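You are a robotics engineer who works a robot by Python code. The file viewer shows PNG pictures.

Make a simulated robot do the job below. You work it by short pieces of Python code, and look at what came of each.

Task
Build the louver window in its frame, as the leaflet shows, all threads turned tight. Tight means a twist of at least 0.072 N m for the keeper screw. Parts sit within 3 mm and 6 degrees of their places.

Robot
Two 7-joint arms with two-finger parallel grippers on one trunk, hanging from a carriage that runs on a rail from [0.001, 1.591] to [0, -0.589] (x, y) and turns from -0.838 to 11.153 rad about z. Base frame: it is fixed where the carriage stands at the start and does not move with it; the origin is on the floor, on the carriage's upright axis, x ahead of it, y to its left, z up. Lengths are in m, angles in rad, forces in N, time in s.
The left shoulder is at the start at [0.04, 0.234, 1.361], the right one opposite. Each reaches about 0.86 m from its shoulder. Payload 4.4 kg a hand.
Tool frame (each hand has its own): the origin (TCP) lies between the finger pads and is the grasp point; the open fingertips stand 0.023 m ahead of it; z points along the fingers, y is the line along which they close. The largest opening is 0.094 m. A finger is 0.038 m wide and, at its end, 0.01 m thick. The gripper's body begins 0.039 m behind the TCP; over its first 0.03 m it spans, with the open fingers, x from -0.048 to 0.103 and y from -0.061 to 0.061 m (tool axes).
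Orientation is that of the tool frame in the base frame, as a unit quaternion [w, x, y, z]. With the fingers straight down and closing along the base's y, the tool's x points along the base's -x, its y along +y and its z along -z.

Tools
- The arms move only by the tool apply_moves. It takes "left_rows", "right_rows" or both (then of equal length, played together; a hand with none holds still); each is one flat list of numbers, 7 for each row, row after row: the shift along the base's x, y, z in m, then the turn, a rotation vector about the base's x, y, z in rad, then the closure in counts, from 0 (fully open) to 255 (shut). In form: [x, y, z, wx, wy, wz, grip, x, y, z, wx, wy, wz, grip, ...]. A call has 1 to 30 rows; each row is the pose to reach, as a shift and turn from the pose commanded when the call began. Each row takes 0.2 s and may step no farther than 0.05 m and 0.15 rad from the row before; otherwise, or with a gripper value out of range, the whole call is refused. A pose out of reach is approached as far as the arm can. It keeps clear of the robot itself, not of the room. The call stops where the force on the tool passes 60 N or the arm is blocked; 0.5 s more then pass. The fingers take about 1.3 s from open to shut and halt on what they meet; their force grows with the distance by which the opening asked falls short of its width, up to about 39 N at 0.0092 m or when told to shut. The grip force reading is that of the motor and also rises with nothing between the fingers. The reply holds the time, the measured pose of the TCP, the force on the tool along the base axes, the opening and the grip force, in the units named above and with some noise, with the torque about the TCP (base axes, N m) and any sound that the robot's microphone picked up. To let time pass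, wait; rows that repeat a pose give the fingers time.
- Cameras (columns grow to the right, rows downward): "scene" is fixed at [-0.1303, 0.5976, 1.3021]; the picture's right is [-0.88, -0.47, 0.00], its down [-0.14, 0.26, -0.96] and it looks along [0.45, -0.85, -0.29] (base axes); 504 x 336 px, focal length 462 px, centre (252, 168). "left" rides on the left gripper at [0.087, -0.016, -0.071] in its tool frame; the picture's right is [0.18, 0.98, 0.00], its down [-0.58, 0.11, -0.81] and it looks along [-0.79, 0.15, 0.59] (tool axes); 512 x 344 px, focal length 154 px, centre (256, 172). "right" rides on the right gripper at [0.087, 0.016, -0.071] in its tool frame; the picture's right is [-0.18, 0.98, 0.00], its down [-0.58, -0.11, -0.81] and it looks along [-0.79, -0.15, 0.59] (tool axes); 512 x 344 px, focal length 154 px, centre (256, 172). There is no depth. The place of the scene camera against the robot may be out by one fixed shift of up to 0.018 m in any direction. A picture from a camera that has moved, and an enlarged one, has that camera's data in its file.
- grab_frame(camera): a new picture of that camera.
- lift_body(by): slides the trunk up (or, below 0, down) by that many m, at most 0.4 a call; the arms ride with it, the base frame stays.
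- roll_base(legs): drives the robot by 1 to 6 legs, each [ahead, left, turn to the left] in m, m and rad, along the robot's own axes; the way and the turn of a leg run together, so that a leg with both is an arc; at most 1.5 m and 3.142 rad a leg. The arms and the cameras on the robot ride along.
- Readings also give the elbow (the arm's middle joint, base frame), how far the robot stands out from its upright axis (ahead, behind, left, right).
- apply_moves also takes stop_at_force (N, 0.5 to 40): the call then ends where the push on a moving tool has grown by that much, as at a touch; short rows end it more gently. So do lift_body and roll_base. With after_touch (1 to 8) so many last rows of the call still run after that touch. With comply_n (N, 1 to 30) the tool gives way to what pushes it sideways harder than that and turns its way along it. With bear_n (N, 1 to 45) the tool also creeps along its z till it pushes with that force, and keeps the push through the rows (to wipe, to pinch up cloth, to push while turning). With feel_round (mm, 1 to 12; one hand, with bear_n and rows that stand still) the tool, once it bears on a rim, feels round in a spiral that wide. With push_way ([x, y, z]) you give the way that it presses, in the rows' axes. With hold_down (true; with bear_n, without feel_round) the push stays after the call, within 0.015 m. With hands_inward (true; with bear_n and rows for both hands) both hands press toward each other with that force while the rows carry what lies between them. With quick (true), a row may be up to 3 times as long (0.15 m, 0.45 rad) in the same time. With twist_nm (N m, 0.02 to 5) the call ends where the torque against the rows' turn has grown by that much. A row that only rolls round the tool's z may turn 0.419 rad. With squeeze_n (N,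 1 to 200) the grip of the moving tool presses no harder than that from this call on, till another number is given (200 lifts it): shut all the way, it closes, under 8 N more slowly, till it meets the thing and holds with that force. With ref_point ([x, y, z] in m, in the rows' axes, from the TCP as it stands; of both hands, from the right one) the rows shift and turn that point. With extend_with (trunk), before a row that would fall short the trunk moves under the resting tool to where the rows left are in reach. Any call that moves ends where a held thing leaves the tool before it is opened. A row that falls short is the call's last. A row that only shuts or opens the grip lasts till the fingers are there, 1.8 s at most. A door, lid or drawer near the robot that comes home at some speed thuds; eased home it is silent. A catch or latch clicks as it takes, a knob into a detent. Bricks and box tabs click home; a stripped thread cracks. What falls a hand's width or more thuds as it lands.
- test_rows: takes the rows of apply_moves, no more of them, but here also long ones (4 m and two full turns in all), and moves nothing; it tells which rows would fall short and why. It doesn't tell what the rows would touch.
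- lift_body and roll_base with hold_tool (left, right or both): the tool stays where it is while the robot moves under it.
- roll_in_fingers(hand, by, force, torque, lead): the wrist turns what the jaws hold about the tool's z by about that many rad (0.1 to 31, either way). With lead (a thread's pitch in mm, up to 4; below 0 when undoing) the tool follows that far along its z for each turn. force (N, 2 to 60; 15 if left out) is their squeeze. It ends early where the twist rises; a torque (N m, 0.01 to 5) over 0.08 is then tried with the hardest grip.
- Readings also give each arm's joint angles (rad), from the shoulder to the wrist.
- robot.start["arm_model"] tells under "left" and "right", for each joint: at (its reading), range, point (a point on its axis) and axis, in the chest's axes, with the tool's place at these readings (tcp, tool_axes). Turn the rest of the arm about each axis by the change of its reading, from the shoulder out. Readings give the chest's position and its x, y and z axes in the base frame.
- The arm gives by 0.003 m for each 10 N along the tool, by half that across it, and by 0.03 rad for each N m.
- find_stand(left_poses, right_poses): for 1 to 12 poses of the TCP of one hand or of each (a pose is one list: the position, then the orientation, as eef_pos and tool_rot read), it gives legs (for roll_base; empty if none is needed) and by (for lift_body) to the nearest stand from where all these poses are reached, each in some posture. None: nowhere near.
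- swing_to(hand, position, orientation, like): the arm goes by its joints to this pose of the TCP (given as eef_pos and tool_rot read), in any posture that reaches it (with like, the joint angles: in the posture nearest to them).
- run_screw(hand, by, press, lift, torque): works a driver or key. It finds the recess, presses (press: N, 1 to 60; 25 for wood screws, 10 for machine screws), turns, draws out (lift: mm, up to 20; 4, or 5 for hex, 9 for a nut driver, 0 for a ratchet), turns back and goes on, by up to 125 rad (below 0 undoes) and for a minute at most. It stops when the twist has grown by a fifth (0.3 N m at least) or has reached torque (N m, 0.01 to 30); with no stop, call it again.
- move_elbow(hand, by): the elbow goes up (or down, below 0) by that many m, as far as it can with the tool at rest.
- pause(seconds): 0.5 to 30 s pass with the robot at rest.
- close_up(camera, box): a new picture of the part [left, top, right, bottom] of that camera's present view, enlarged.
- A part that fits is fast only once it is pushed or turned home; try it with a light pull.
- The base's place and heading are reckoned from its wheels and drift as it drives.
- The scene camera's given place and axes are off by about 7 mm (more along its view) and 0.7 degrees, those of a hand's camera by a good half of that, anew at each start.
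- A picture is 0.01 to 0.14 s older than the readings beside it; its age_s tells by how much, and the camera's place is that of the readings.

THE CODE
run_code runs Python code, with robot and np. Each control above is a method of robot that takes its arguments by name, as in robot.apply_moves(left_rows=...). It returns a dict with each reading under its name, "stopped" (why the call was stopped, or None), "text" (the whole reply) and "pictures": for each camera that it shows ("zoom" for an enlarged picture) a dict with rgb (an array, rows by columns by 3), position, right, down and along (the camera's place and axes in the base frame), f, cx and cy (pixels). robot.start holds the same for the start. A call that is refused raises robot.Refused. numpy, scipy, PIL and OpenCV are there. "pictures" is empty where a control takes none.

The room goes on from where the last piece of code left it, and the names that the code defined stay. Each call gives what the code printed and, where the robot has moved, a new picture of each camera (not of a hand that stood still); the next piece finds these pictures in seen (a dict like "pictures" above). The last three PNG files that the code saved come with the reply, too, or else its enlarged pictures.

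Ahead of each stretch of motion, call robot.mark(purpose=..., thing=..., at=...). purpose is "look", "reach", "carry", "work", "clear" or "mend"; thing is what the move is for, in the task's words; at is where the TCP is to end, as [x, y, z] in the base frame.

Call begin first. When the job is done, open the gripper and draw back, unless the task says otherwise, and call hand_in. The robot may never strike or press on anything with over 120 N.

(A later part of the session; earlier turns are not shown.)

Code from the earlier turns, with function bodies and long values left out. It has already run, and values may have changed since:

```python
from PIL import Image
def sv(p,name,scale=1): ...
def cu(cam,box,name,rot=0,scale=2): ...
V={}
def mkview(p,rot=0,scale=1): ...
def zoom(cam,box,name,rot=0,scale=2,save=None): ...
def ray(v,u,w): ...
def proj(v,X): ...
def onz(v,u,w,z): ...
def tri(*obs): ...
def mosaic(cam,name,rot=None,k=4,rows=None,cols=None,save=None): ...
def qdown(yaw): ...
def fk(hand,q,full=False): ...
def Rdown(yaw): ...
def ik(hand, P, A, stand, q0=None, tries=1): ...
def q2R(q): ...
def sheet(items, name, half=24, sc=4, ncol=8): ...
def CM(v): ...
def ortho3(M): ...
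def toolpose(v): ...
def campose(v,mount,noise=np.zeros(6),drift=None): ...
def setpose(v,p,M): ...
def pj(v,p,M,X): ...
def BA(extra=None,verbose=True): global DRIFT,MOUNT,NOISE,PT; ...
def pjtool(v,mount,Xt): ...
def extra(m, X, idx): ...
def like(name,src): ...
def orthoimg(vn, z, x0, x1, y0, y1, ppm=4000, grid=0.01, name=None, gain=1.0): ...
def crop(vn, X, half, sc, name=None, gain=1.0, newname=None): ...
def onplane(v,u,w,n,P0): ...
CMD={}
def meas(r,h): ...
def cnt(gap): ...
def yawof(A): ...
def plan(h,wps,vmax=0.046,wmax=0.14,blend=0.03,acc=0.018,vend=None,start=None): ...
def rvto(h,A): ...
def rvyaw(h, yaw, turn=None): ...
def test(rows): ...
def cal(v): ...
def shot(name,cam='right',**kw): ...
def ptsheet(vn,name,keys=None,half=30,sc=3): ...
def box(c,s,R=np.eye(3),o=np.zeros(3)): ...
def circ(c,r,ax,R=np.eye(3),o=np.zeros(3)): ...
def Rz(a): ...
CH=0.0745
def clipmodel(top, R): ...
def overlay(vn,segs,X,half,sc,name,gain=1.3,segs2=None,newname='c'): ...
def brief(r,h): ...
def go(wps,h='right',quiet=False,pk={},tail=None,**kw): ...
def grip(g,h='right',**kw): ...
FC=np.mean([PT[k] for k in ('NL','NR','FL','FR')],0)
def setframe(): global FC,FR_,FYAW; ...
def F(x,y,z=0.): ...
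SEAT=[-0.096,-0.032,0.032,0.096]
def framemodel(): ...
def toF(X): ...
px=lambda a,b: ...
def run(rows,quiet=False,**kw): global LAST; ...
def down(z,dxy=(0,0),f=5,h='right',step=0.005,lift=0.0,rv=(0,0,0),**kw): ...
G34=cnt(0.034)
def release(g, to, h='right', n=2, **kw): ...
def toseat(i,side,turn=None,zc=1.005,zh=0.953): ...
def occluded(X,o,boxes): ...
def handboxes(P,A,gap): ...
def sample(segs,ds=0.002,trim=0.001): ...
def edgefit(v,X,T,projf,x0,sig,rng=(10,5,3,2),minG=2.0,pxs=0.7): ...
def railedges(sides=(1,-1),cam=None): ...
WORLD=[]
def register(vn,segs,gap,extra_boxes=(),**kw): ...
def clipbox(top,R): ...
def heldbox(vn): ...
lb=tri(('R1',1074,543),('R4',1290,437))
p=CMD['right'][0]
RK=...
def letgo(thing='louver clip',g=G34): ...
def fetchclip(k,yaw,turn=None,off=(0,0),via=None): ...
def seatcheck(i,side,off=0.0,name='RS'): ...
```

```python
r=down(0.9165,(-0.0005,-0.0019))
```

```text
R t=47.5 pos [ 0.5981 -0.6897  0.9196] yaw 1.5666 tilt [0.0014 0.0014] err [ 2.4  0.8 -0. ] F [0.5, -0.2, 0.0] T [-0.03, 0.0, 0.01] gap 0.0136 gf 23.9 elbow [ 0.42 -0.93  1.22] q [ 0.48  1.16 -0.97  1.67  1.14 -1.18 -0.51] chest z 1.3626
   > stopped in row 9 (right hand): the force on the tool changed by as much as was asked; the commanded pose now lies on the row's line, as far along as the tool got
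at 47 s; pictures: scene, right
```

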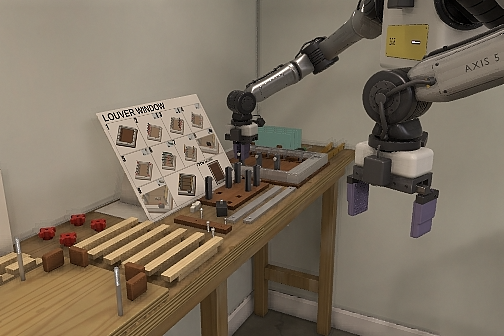

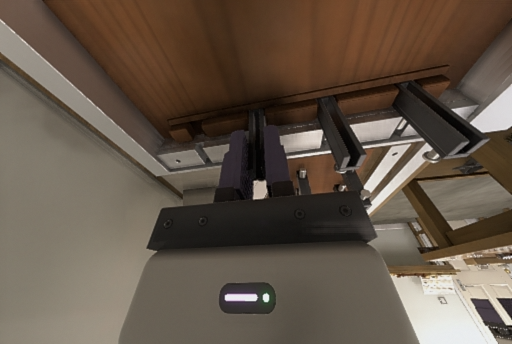

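```python
letgo(); WORLD.append(clipbox(F(SEAT[2],0.1003,-0.0268+CH),Rz(np.pi/2)))
r=fetchclip('b1',-np.pi/2,-1,off=(0,0.0065))
if 0.012<r['right_finger_gap']<0.015 and not r['stopped']:
    tg=F(SEAT[3],0.0998-0.0075); tg[2]=0.953; p=CMD['right'][0]; rv=rvyaw('right',np.pi/2+FYAW,1)
    robot.mark(purpose='carry',thing='louver clip',at=[tg[0],tg[1],0.9187])
    r=go([([p[0],p[1],1.005],None,None),([0.59,-0.70,1.012],rv*0.95,None),([tg[0],tg[1],1.008],rv,None),(tg,None,None)],pk=dict(blend=[0.025,0.03,0.012],vend=0.008))
    d=seatcheck(3,1,0.0075)
```

```text
R t=55.9 pos [ 0.5507 -0.4098  0.908 ] yaw -1.5708 tilt [0.0042 0.0014] err [ 0.6 -1.5 -1. ] F [-0.1, 0.7, 0.0] T [-0.03, 0.0, 0.0] gap 0.0132 gf 24.3 elbow [ 0.4  -0.7   1.07] q [ 0.53  0.38 -0.67  1.44  0.61 -1.65  2.7 ] chest z 1.3628
R t=62.2 pos [ 0.6605 -0.6939  0.9515] yaw 1.5623 tilt [-0.0071 -0.0014] err [ 0.3  2.4 -1.5] F [-0.4, -0.2, 0.0] T [0.01, 0.0, -0.02] gap 0.0132 gf 24.2 elbow [ 0.44 -0.91  1.21] q [ 0.56  1.11 -0.88  1.5   1.18 -1.3  -0.69] chest z 1.3624
RS tool [ 0.6611 -0.6954  0.9493] yaw 1.5641 tilt [-0.0072 -0.    ] err [ 0.9  0.9 -3.7]
RS registered [-1.2  1.3  1.2 -0.  -0.5  0.5] n=74/77 med|e|=0.24px inl=0.96 tool [ 0.6599 -0.6941  0.9505]
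correction mm [ 0.26 -1.97]
at 62 s; pictures: scene, right, a.png
```

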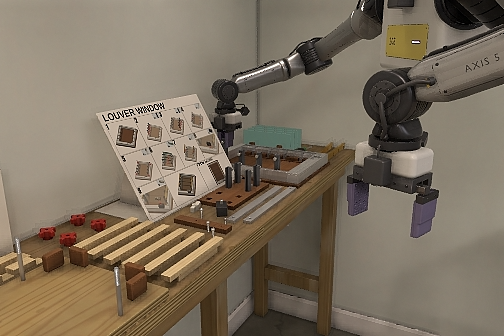

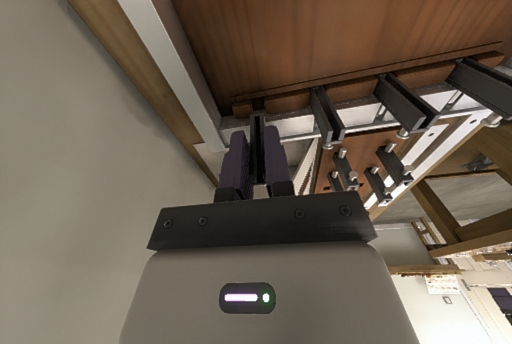

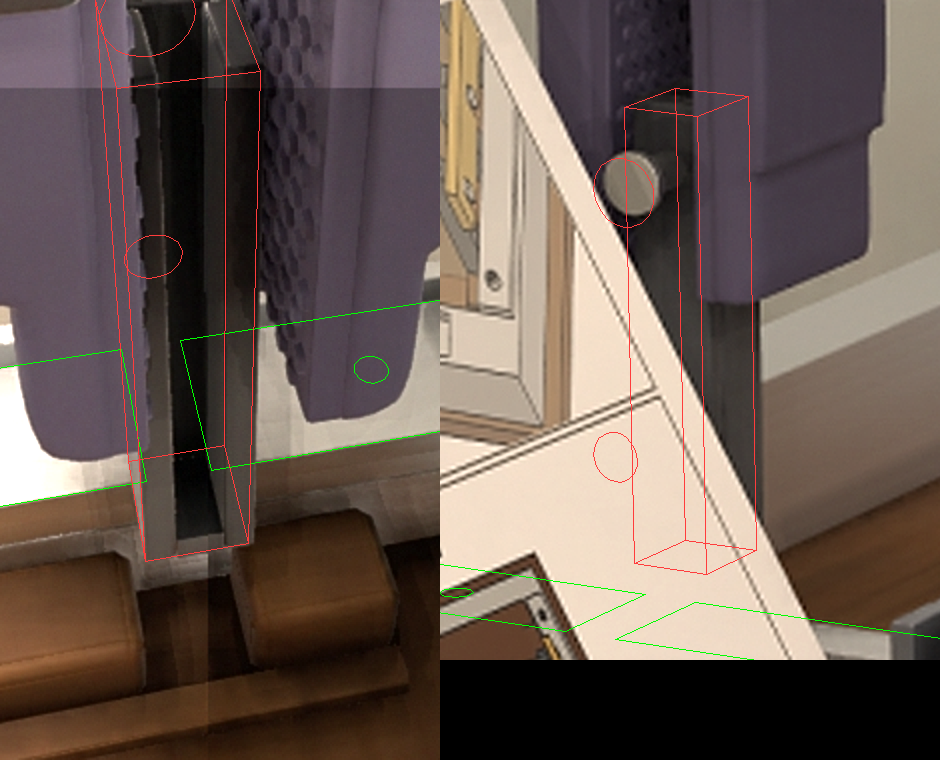

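```python
r=down(0.9150,(0.0002,-0.0009))
v=shot('RS',rows=[0,1],cols=[1,2]); crop('RS',(512,200),(200,200),1.5,'a.png',1.6)
```

```text
R t=64.2 pos [ 0.6603 -0.696   0.9296] yaw 1.5623 tilt [-0.0071 -0.0014] err [-0.1  1.2 -0. ] F [-0.3, -0.8, -0.8] T [-0.01, 0.01, -0.02] gap 0.0132 gf 23.6 elbow [ 0.44 -0.91  1.2 ] q [ 0.54  1.08 -0.89  1.45  1.17 -1.26 -0.71] chest z 1.3623
   > stopped in row 8 (right hand): the force on the tool changed by as much as was asked; the commanded pose now lies on the row's line, as far along as the tool got
RS tool [ 0.6604 -0.6946  0.9284] yaw 1.5638 tilt [-0.0043 -0.0015] err [ 0.   2.6 -1.3]
at 64 s; pictures: scene, right, a.png
```

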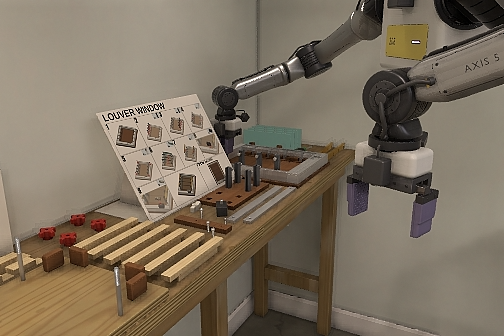

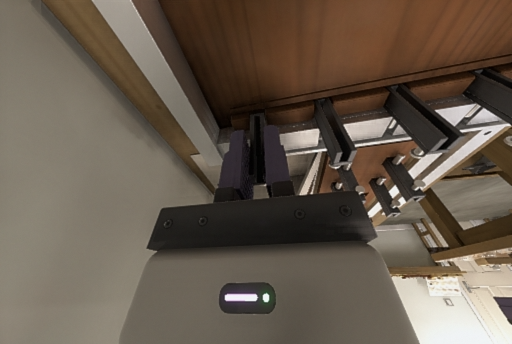

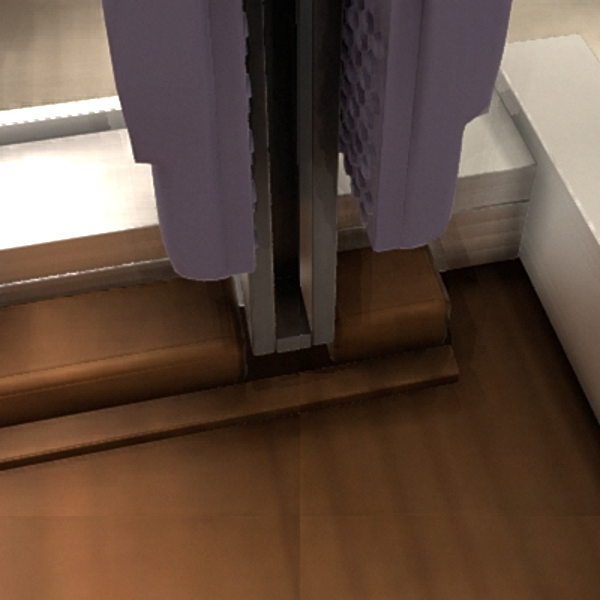

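```python
shot('RS'); P,A=register('RS',railedges((1,)),0.0135,[heldbox('RS')])
Rc=A@Rdown(0).T; top=P+Rc@np.array([0.0067,0,0.0064]); print('bottom in frame',toF(top+Rc@np.array([0,0,-CH]))*1000)
cal(zoom('right',[236,100,278,128],'z',180,2)); setpose(V['z'],V['RS']['pos'],CM(V['RS']))
blk=sum([box([0.096+s*(0.0076+0.01),0.1,-0.021],[0.02,0.017,0.012],FR_,FC) for s in (-1,1)],[])
overlay('z',framemodel()+blk,(512,344),(510,340),1,'a.png',1.8,segs2=clipmodel(top,Rc))
cal(zoom('scene',[200,85,260,125],'s',save='b.png'))
```

```text
RS tool [ 0.6604 -0.6946  0.9284] yaw 1.5638 tilt [-0.0043 -0.0015] err [ 0.   2.6 -1.3]
RS registered [-0.4 -1.1  0.1 -0.1  0.7 -0.4] n=75/78 med|e|=0.03px inl=0.99 tool [ 0.66   -0.6957  0.9285]
bottom in frame [ 95.9546  99.3191 -16.3047]
at 64 s; pictures: a.png, b.png
```

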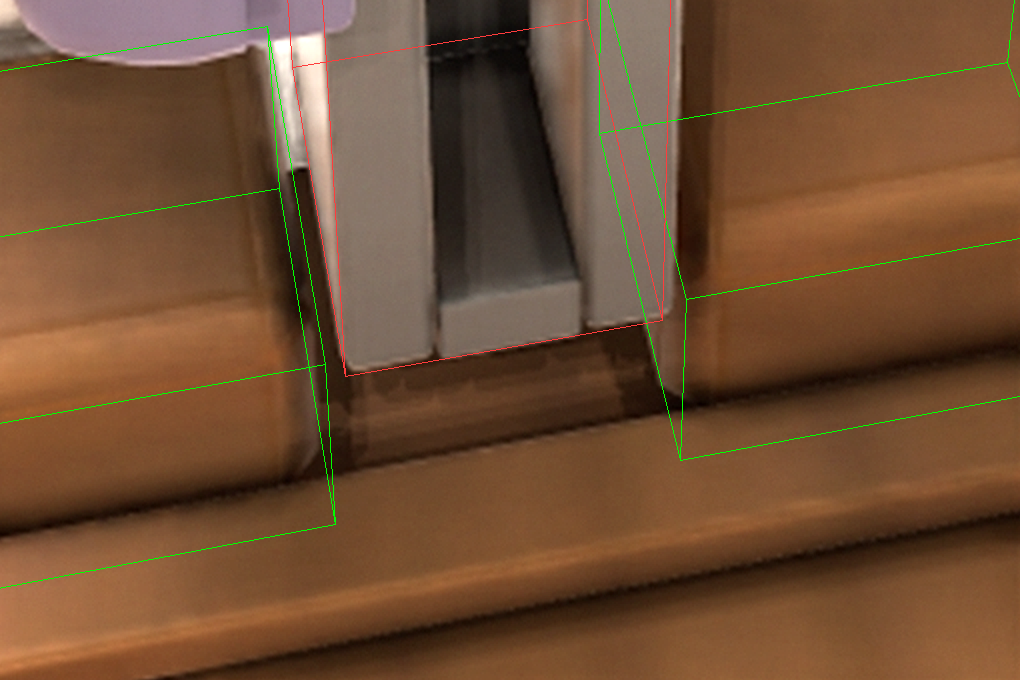

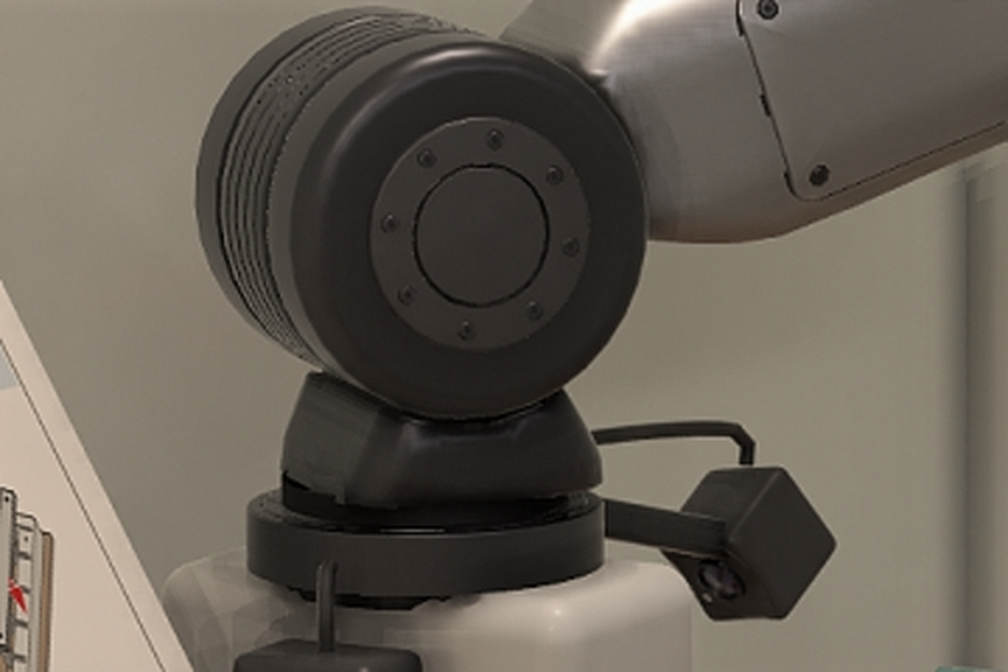

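```python
r=down(0.9160,(-0.0007,0.0002),lift=0.0003,step=0.003)
v=shot('RS',rows=[0,1],cols=[1,2]); crop('RS',(512,200),(200,200),1.5,'a.png',1.6)
```

```text
R t=65.9 pos [ 0.6604 -0.6968  0.9199] yaw 1.5623 tilt [-0.0071 -0.0014] err [ 0.7  0.2 -0. ] F [0.1, 0.8, -0.2] T [0.0, 0.0, 0.03] gap 0.0132 gf 23.7 elbow [ 0.44 -0.91  1.2 ] q [ 0.53  1.07 -0.89  1.43  1.16 -1.25 -0.71] chest z 1.3623
   > stopped in row 6 (right hand): the force on the tool changed by as much as was asked; the commanded pose now lies on the row's line, as far along as the tool got
RS tool [ 0.6616 -0.6974  0.9212] yaw 1.5640 tilt [-0.0049 -0.0024] err [ 1.9 -0.4  1.3]
at 66 s; pictures: scene, right, a.png
```

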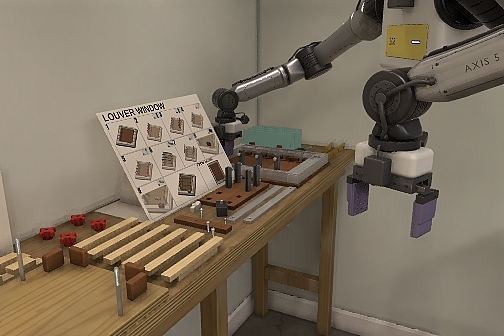

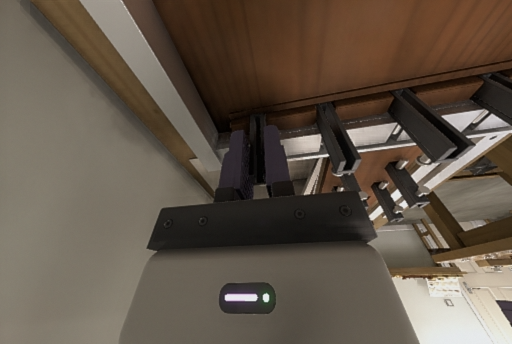

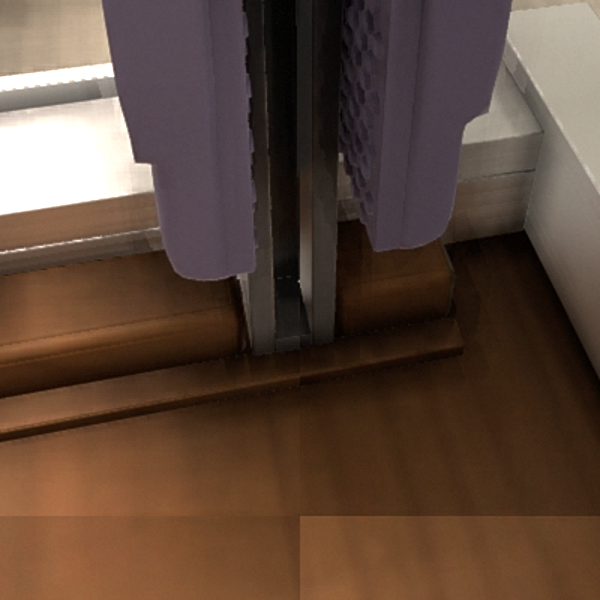

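```python
shot('RS'); P,A=register('RS',railedges((1,)),0.0135,[heldbox('RS')])
Rc=A@Rdown(0).T; top=P+Rc@np.array([0.0067,0,0.0064]); print('bottom in frame',toF(top+Rc@np.array([0,0,-CH]))*1000)
cal(zoom('right',[236,100,278,128],'z',180,1)); setpose(V['z'],V['RS']['pos'],CM(V['RS']))
overlay('z',framemodel(),(256,172),(255,170),1.5,'a.png',1.8,segs2=clipmodel(top,Rc))
```

```text
RS tool [ 0.6616 -0.6974  0.9212] yaw 1.5640 tilt [-0.0049 -0.0024] err [ 1.9 -0.4  1.3]
RS registered [-1.5  1.2 -0.4 -0.1  0.  -1. ] n=76/79 med|e|=0.03px inl=0.96 tool [ 0.6601 -0.6961  0.9208]
bottom in frame [ 96.1077  98.8229 -23.9757]
at 66 s; pictures: a.png
```

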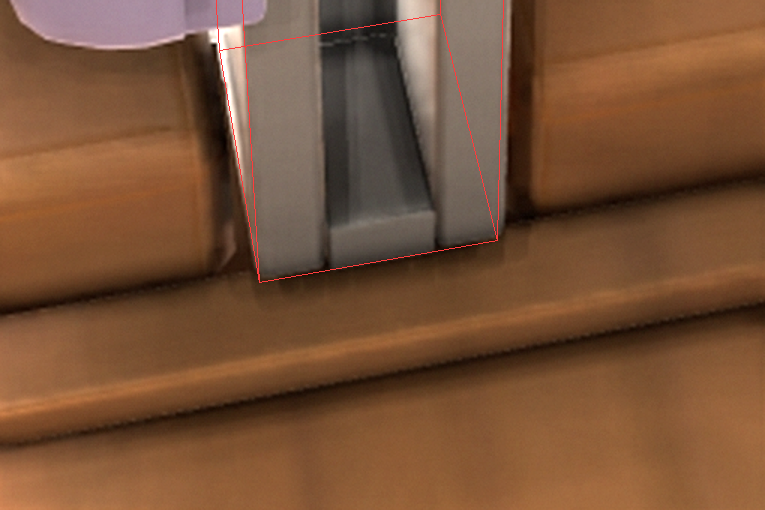

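```python
r=down(0.9145,(0.0,0.0017),lift=0.0004,step=0.002)
v=shot('RS',rows=[0,1],cols=[1,2]); crop('RS',(512,200),(200,200),1.5,'a.png',1.6)
```

```text
R t=67.5 pos [ 0.6609 -0.6942  0.9179] yaw 1.5623 tilt [-0.0071 -0.0014] err [1.2 1.1 0. ] F [0.4, -0.3, 1.2] T [0.01, 0.0, -0.01] gap 0.0132 gf 24.4 elbow [ 0.44 -0.9   1.2 ] q [ 0.53  1.06 -0.89  1.42  1.16 -1.24 -0.71] chest z 1.3623
   > stopped in row 4 (right hand): the force on the tool changed by as much as was asked; the commanded pose now lies on the row's line, as far along as the tool got
RS tool [ 0.6607 -0.694   0.9174] yaw 1.5639 tilt [-0.0049  0.0006] err [ 1.   1.3 -0.5]
at 67 s; pictures: scene, right, a.png
```

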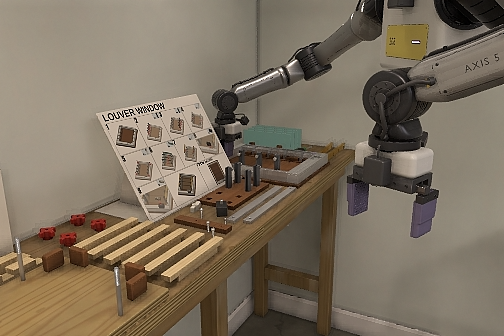

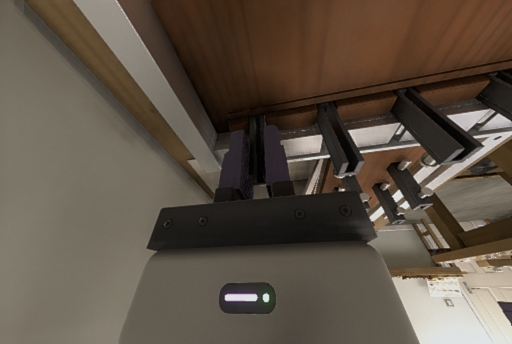

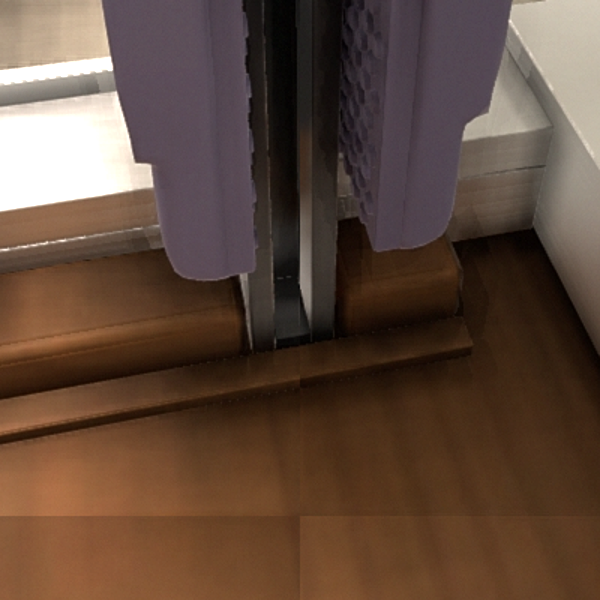

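```python
letgo(); WORLD.append(clipbox(F(SEAT[3],0.1003,-0.0268+CH),Rz(np.pi/2)))
p=CMD['right'][0]; B=np.r_[RK['b4'],0.909]; robot.mark(purpose='reach',thing='louver clip',at=list(B))
r=go([([p[0],p[1],0.972],None,None),([0.575,-0.685,0.975],None,None),([B[0],B[1],0.972],None,None),(B,None,None)],pk=dict(blend=[0.012,0.03,0.02],vend=0.007),tail=255)
def clipmodel(top,R):
    o=np.array(top,float)
    return box([0,0,-CH/2],[0.0155,0.0134,CH],R,o)+circ([0.0193,0,-0.0105],0.005,0,R,o)+circ([0.0235,0,-0.0523],0.0035,0,R,o)
if 0.012<r['right_finger_gap']<0.015 and not r['stopped']:
    r=toseat(3,-1,zc=1.015); d=seatcheck(3,-1)
```

```text
R t=72.3 pos [ 0.5509 -0.5754  0.9083] yaw 1.5736 tilt [0.0028 0.    ] err [ 1.4  1.4 -0.7] F [-0.3, 0.6, 0.4] T [-0.01, 0.02, 0.01] gap 0.0136 gf 24.2 elbow [ 0.43 -0.87  1.15] q [ 0.5   0.92 -0.95  1.74  0.95 -1.36 -0.31] chest z 1.3624
R t=75.6 pos [ 0.6602 -0.8876  0.9521] yaw 1.5736 tilt [0.0028 0.    ] err [ 0.6  0.8 -0.9] F [-0.5, 0.4, 0.4] T [-0.03, -0.01, 0.0] gap 0.0136 gf 24.1 elbow [ 0.4  -0.99  1.29] q [ 0.29  1.41 -0.83  1.36  1.52 -1.01 -1.09] chest z 1.3624
RS tool [ 0.6602 -0.8882  0.952 ] yaw 1.5725 tilt [ 0.002  -0.0005] err [ 0.6  0.2 -1. ]
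RS registered [-0.9  1.7  0.1 -2.2  2.  -0.5] n=253/320 med|e|=0.26px inl=0.89 tool [ 0.6593 -0.8865  0.9521]
correction mm [ 0.39 -1.67]
at 76 s; pictures: scene, right, a.png
```

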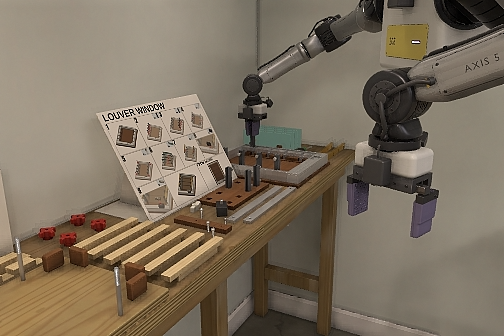

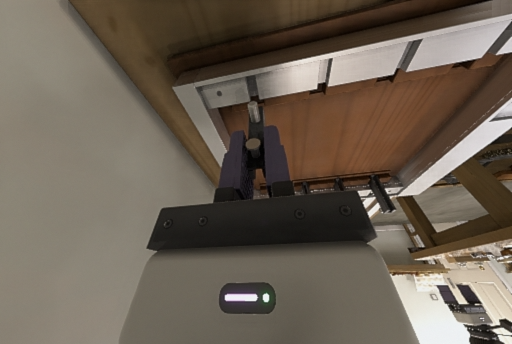

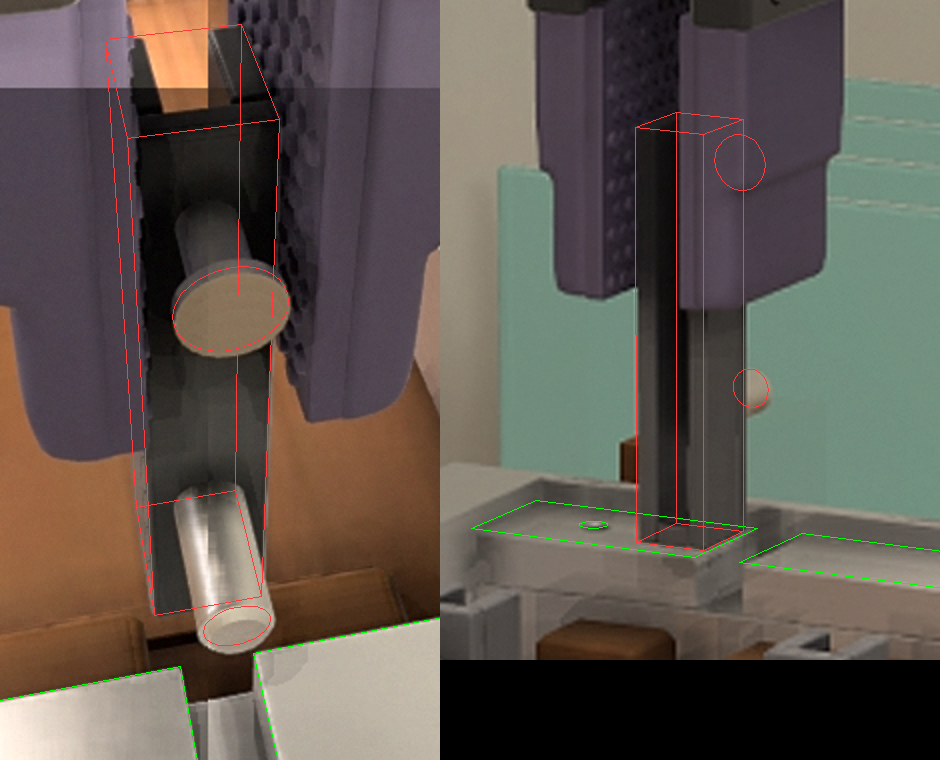

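```python
r=down(0.9155,(0.0001,-0.0016))
v=shot('RS',rows=[0,1],cols=[1,2]); crop('RS',(512,200),(200,200),1.5,'a.png',1.6)
```

```text
R t=78.1 pos [ 0.6603 -0.8898  0.9198] yaw 1.5736 tilt [0.0028 0.    ] err [ 0.6  0.2 -0. ] F [0.4, -0.1, 0.4] T [0.04, -0.03, -0.01] gap 0.0136 gf 24.7 elbow [ 0.4  -0.98  1.27] q [ 0.32  1.34 -0.89  1.28  1.51 -0.97 -1.13] chest z 1.3625
   > stopped in row 9 (right hand): the force on the tool changed by as much as was asked; the commanded pose now lies on the row's line, as far along as the tool got
RS tool [ 0.6601 -0.8905  0.9192] yaw 1.5722 tilt [ 0.0022 -0.0002] err [ 0.4 -0.5 -0.6]
at 78 s; pictures: scene, right, a.png
```

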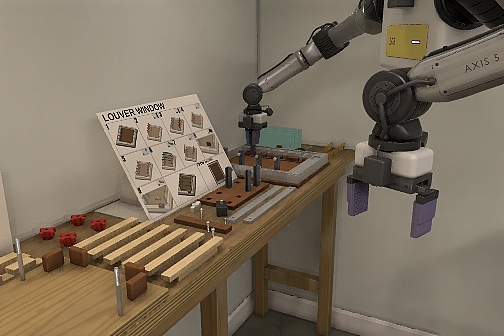

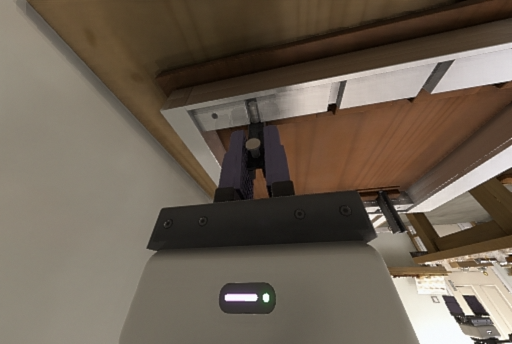

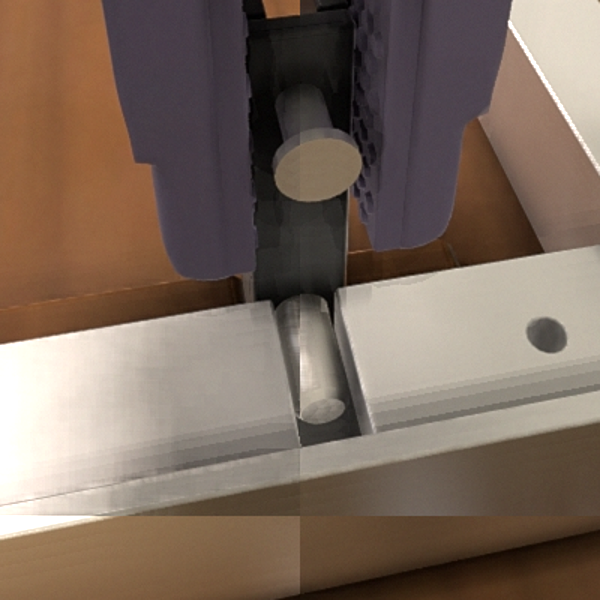

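```python
def seated(i,side):
    shot('RS'); P,A=register('RS',railedges((side,)),0.0135,[heldbox('RS')]); b=toF(P+A@np.array([0,0,CH-0.0057]))*1000; print('foot in frame',b.round(1)); return b
b=seated(3,-1)
if b[2]<-25.5:
    letgo(); WORLD.append(clipbox(F(SEAT[3],-0.1003,-0.0268+CH),Rz(np.pi/2)))
    r=fetchclip('b3',np.pi/2)
    if 0.012<r['right_finger_gap']<0.015 and not r['stopped']:
        r=toseat(2,-1,zc=1.015); d=seatcheck(2,-1)
```

```text
RS tool [ 0.6601 -0.8905  0.9192] yaw 1.5722 tilt [ 0.0022 -0.0002] err [ 0.4 -0.5 -0.6]
RS registered [-0.8  2.1 -0.7 -0.1  0.7 -0.1] n=160/246 med|e|=0.25px inl=0.83 tool [ 0.6593 -0.8884  0.9185]
foot in frame [ 95.6 -99.7 -27. ]
R t=84.0 pos [ 0.5504 -0.5222  0.9069] yaw 1.5736 tilt [0.0028 0.    ] err [ 0.8  0.8 -2.1] F [0.0, 0.1, -0.7] T [0.01, 0.02, -0.01] gap 0.0137 gf 24.2 elbow [ 0.44 -0.82  1.14] q [ 0.57  0.79 -0.99  1.66  0.91 -1.42 -0.28] chest z 1.3637
R t=87.5 pos [ 0.5959 -0.8866  0.9521] yaw 1.5736 tilt [0.0028 0.    ] err [ 0.3  1.6 -0.9] F [-0.8, 0.1, -0.5] T [-0.03, 0.0, 0.02] gap 0.0137 gf 24.2 elbow [ 0.39 -1.    1.34] q [ 0.2   1.56 -0.96  1.61  1.52 -0.81 -0.92] chest z 1.3637
RS tool [ 0.5968 -0.8873  0.9513] yaw 1.5738 tilt [0.0015 0.0001] err [ 1.2  0.9 -1.7]
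RS registered [-1.3  0.6  0.4 -0.2 -0.3 -2.4] n=259/270 med|e|=0.25px inl=0.87 tool [ 0.5955 -0.8867  0.9517]
correction mm [ 0.1  -1.37]
at 87 s; pictures: scene, right, a.png
```

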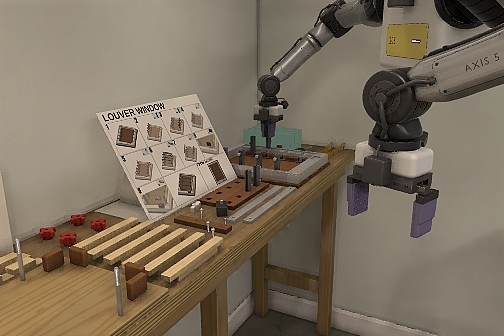

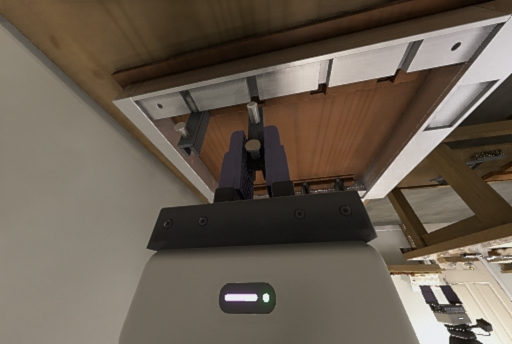

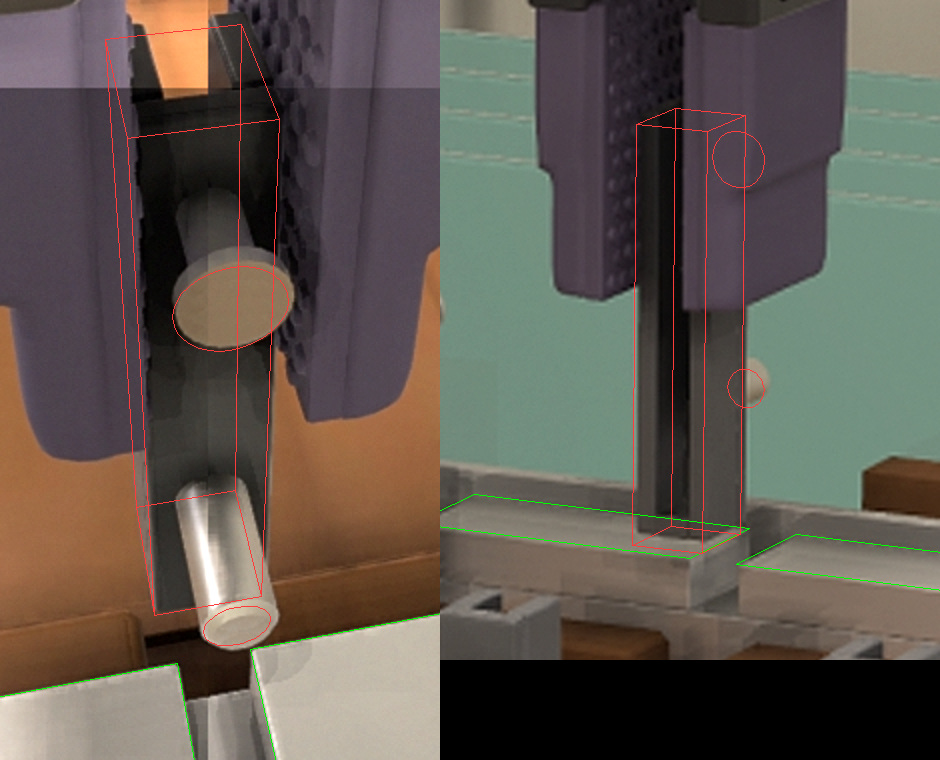

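```python
r=down(0.9140,(-0.0001,-0.0009))
b=seated(2,-1)
if b[2]+1.5<-25.5:
    letgo(); WORLD.append(clipbox(F(SEAT[2],-0.1003,-0.0268+CH),Rz(np.pi/2)))
    CMD['right']=(CMD['right'][0]+[0.0003,0.0003,-0.0008],CMD['right'][1])
    r=fetchclip('f4',np.pi/2)
    if 0.012<r['right_finger_gap']<0.015 and not r['stopped']:
        r=toseat(1,-1,zc=1.015); d=seatcheck(1,-1)
```

```text
R t=90.0 pos [ 0.5959 -0.8893  0.9168] yaw 1.5736 tilt [0.0028 0.    ] err [ 0.4 -0.2 -0. ] F [-0.5, 0.7, 0.2] T [-0.02, 0.01, 0.02] gap 0.0137 gf 24.4 elbow [ 0.39 -1.    1.31] q [ 0.19  1.48 -0.97  1.53  1.49 -0.79 -0.94] chest z 1.3636
   > stopped in row 9 (right hand): the force on the tool changed by as much as was asked; the commanded pose now lies on the row's line, as far along as the tool got
RS tool [ 0.5965 -0.8886  0.9165] yaw 1.5721 tilt [ 0.0001 -0.0012] err [ 1.   0.5 -0.3]
RS registered [-1.3  0.8  0.  -0.3  0.2 -1. ] n=237/244 med|e|=0.26px inl=0.85 tool [ 0.5952 -0.8877  0.9165]
foot in frame [ 31.7 -99.3 -28.9]
R t=95.5 pos [ 0.4838 -0.576   0.9079] yaw 1.5736 tilt [0.0028 0.    ] err [-0.7  0.8 -1.1] F [-0.8, 0.1, -0.7] T [-0.01, 0.0, 0.0] gap 0.0133 gf 23.1 elbow [ 0.41 -0.89  1.15] q [ 0.39  0.94 -0.95  1.92  0.86 -1.4  -0.15] chest z 1.3637
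R t=98.8 pos [ 0.5301 -0.8879  0.9524] yaw 1.5736 tilt [0.0028 0.    ] err [-1.5  0.1 -0.6] F [0.1, -0.3, -0.9] T [-0.01, 0.01, 0.04] gap 0.0133 gf 22.8 elbow [ 0.38 -1.01  1.38] q [ 0.13  1.68 -1.06  1.83  1.41 -0.64 -0.72] chest z 1.3643
RS tool [ 0.5311 -0.887   0.9527] yaw 1.5722 tilt [ 0.0003 -0.0014] err [-0.5  1.1 -0.3]
RS registered [-1.6  0.7  0.6 -0.2 -0.  -2. ] n=257/267 med|e|=0.25px inl=0.89 tool [ 0.5295 -0.8863  0.9533]
correction mm [ 2.03 -1.53]
at 99 s; pictures: scene, right, a.png
```

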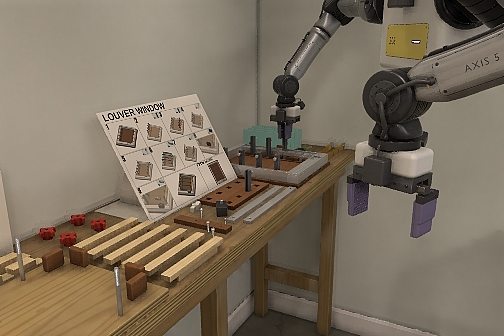

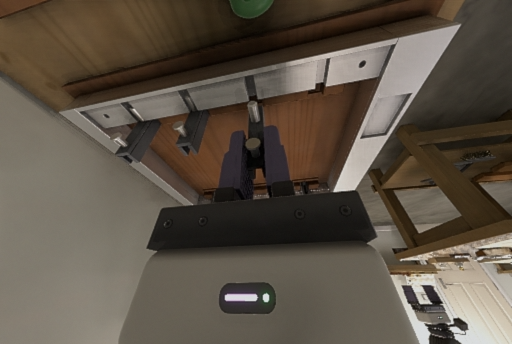

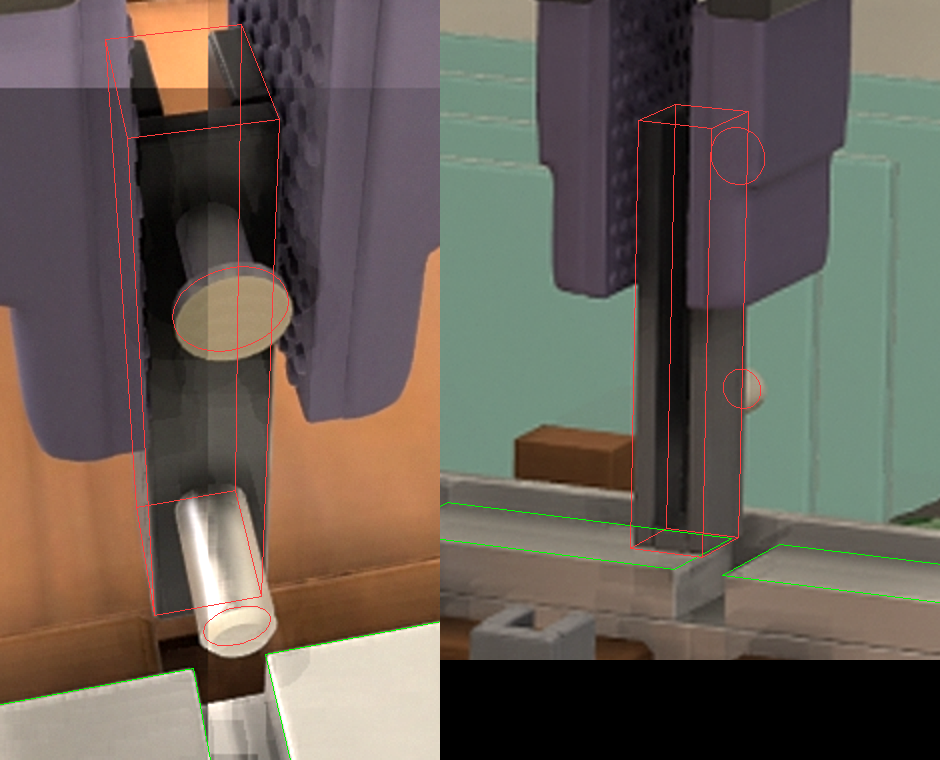

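```python
r=down(0.9150,(0.0015,-0.0010))
b=seated(1,-1)
if b[2]<-25.5:
    letgo(); WORLD.append(clipbox(F(SEAT[1],-0.1003,-0.0268+CH),Rz(np.pi/2)))
    r=fetchclip('f3',np.pi/2,off=(0,-0.0005))
    if 0.012<r['right_finger_gap']<0.015 and not r['stopped']:
        r=toseat(0,-1,zc=1.015); d=seatcheck(0,-1)
```

```text
R t=101.3 pos [ 0.5315 -0.8894  0.9178] yaw 1.5736 tilt [0.0028 0.    ] err [-1.6 -0.4 -0. ] F [-0.6, 0.5, 0.1] T [-0.05, 0.01, -0.03] gap 0.0133 gf 23.1 elbow [ 0.39 -1.01  1.35] q [ 0.12  1.59 -1.07  1.74  1.37 -0.64 -0.73] chest z 1.3643
   > stopped in row 9 (right hand): the force on the tool changed by as much as was asked; the commanded pose now lies on the row's line, as far along as the tool got
RS tool [ 0.5328 -0.8887  0.9178] yaw 1.5717 tilt [0.0013 0.0002] err [-0.3  0.3  0. ]
RS registered [-1.2  1.3  0.5 -0.3 -1.8 -1.7] n=222/241 med|e|=0.25px inl=0.92 tool [ 0.5316 -0.8874  0.9183]
foot in frame [-31.9 -99.1 -27.1]
R t=106.7 pos [ 0.4845 -0.5238  0.9089] yaw 1.5736 tilt [0.0028 0.    ] err [-0.2 -0.3 -0.1] F [0.3, 0.6, 0.5] T [0.02, 0.01, 0.01] gap 0.0136 gf 23.4 elbow [ 0.42 -0.84  1.12] q [ 0.48  0.81 -0.99  1.86  0.84 -1.47 -0.13] chest z 1.364
R t=110.1 pos [ 0.4677 -0.8868  0.9515] yaw 1.5736 tilt [0.0028 0.    ] err [ 0.1  1.  -1.5] F [-0.3, 0.0, 0.2] T [0.0, 0.02, 0.04] gap 0.0136 gf 23.1 elbow [ 0.38 -1.01  1.4 ] q [ 0.09  1.74 -1.18  2.    1.16 -0.53 -0.44] chest z 1.3658
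RS tool [ 0.4684 -0.8873  0.9523] yaw 1.5720 tilt [ 0.0011 -0.0001] err [ 0.8  0.5 -0.7]
RS registered [-1.3  2.7 -0.2 -0.2 -0.3 -1.3] n=256/263 med|e|=0.22px inl=0.93 tool [ 0.4671 -0.8846  0.9521]
correction mm [ 0.5  -3.05]
at 110 s; pictures: scene, right, a.png
```

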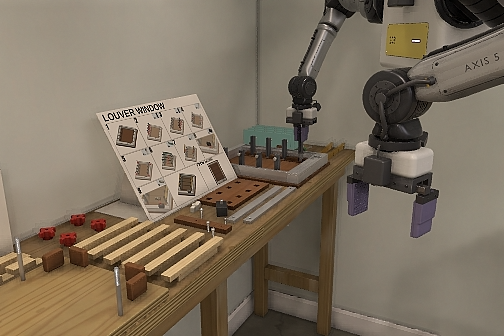

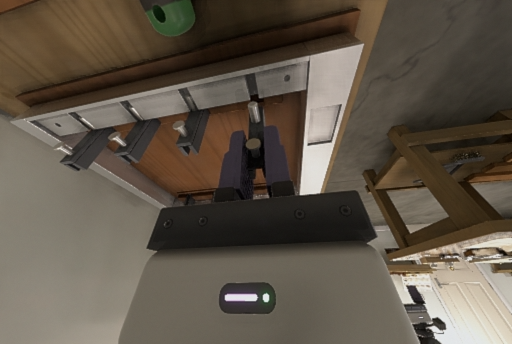

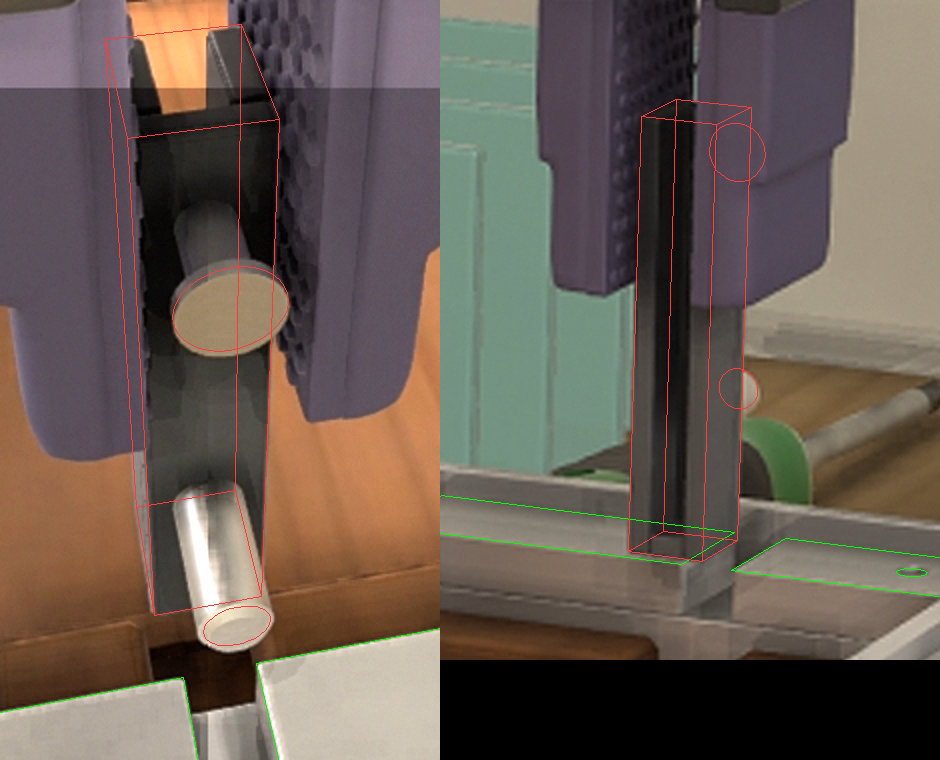

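```python
V['R9']=V['RS']
r=down(0.9150,(0.0004,-0.0029))
b=seated(0,-1); V['R10']=V['RS']
orthoimg('R1x',PT['aL'][2],0.365,0.45,-0.635,-0.305,4000,gain=1.0,name='a.png')
orthoimg('R9',FC[2]+0.005,0.37,0.47,-0.94,-0.82,8000,gain=1.0,name='b.png')
```

```text
R t=112.6 pos [ 0.4688 -0.8897  0.9197] yaw 1.5736 tilt [0.0028 0.    ] err [ 0.8  1.  -0. ] F [0.6, 0.6, 0.3] T [0.02, 0.03, -0.07] gap 0.0136 gf 22.9 elbow [ 0.38 -1.01  1.37] q [ 0.08  1.66 -1.18  1.92  1.12 -0.52 -0.44] chest z 1.3657
   > stopped in row 9 (right hand): the force on the tool changed by as much as was asked; the commanded pose now lies on the row's line, as far along as the tool got
RS tool [ 0.4678 -0.89    0.918 ] yaw 1.5715 tilt [0.0007 0.0007] err [-0.2  0.7 -1.7]
RS registered [-0.5  1.   1.2 -0.3 -0.6 -0.8] n=232/234 med|e|=0.25px inl=0.93 tool [ 0.4672 -0.889   0.9193]
foot in frame [ -96.4 -101.   -26.2]
at 113 s; pictures: scene, right, a.png, b.png
```

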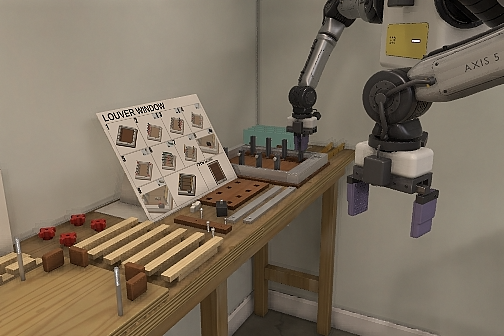

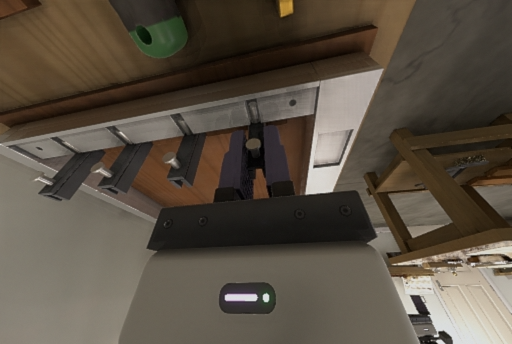

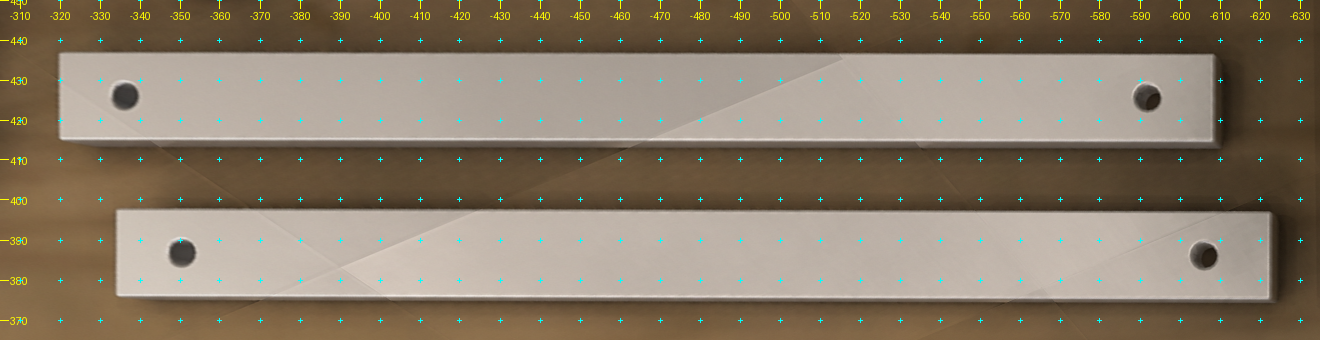

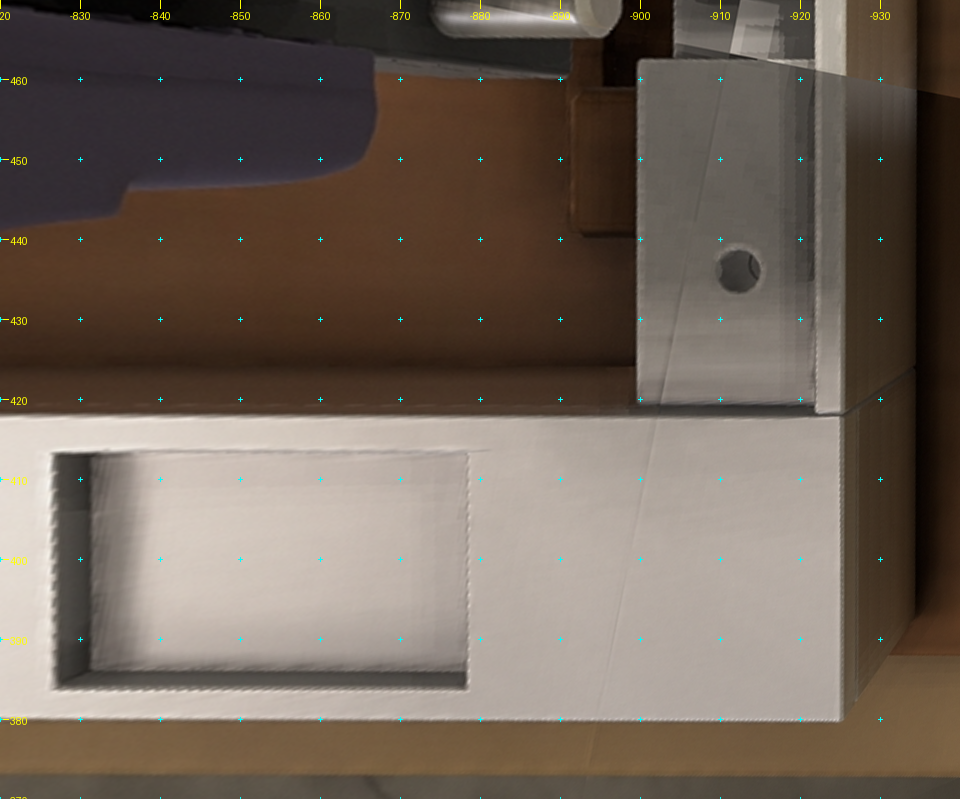

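```python
for n in ('r0d','r0c'): like(n,'R0')
for n in ('s0d','s0c'): like(n,'S1')
print('glass1 near top',tri(('r0d',351,209),('s0d',471,112)))
print('glass2 near top',tri(('r0d',413,201),('s0d',499,99)))
print('glass3 near top',tri(('r0d',476,194),('s0d',527,86)))
print('glass4 near top',tri(('r0d',537,187),('s0d',554,73)))
print('glass far top',tri(('R1',1764,437),('s0d',105,75)),tri(('R1',1843,454),('s0d',138,64)),tri(('R1',1928,471),('s0d',170,52)),tri(('R1',2016,490),('s0d',201,40),('r0d',146,34)))
print('glass1 near bottom',tri(('R1',1881,879),('r0d',258,342)),'far bottom',onplane('R1',1683,518,[0,1,0],[0,-0.9645,0]))
print('post',tri(('R1',1829,744),('r0d',163,243)),tri(('R1',1873,763),('r0d',201,263)))
print('driver tip',tri(('r0d',578,347),('s0d',641,201)))
print('bar ends',tri(('r0d',845,402),('s0d',790,177)),tri(('r0d',1015,464),('s0d',882,180)))
orthoimg('R1x',0.92,0.50,0.74,-1.08,-0.90,4000,gain=1.3,name='a.png')
```

```text
glass1 near top (array([ 0.5598, -1.0128,  0.9177]), array([0.0002, 0.0002]))
glass2 near top (array([ 0.5605, -1.0502,  0.9173]), array([0.0001, 0.0001]))
glass3 near top (array([ 0.5606, -1.0877,  0.917 ]), array([0.0001, 0.0001]))
glass4 near top (array([ 0.5598, -1.1228,  0.9175]), array([0.0001, 0.0001]))
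glass far top (array([ 0.7671, -1.014 ,  0.9167]), array([0.0003, 0.0003])) (array([ 0.7673, -1.0505,  0.9161]), array([0.0004, 0.0004])) (array([ 0.7674, -1.087 ,  0.9163]), array([0.0007, 0.0007])) (array([ 0.766 , -1.1215,  0.9169]), array([0.0007, 0.0005, 0.0004]))
glass1 near bottom (array([ 0.558 , -1.012 ,  0.8428]), array([0.0001, 0.0001])) far bottom [ 0.7008 -0.9645  0.8941]
post (array([ 0.6045, -0.9958,  0.8701]), array([0.0067, 0.0067])) (array([ 0.6043, -1.0205,  0.8593]), array([0.0013, 0.0013]))
driver tip (array([ 0.5207, -1.1559,  0.846 ]), array([0.0006, 0.0006]))
bar ends (array([ 0.4502, -1.1869,  0.8604]), array([0.0001, 0.0001])) (array([ 0.4039, -1.1958,  0.8618]), array([0.0007, 0.0007]))
at 113 s; pictures: a.png
```

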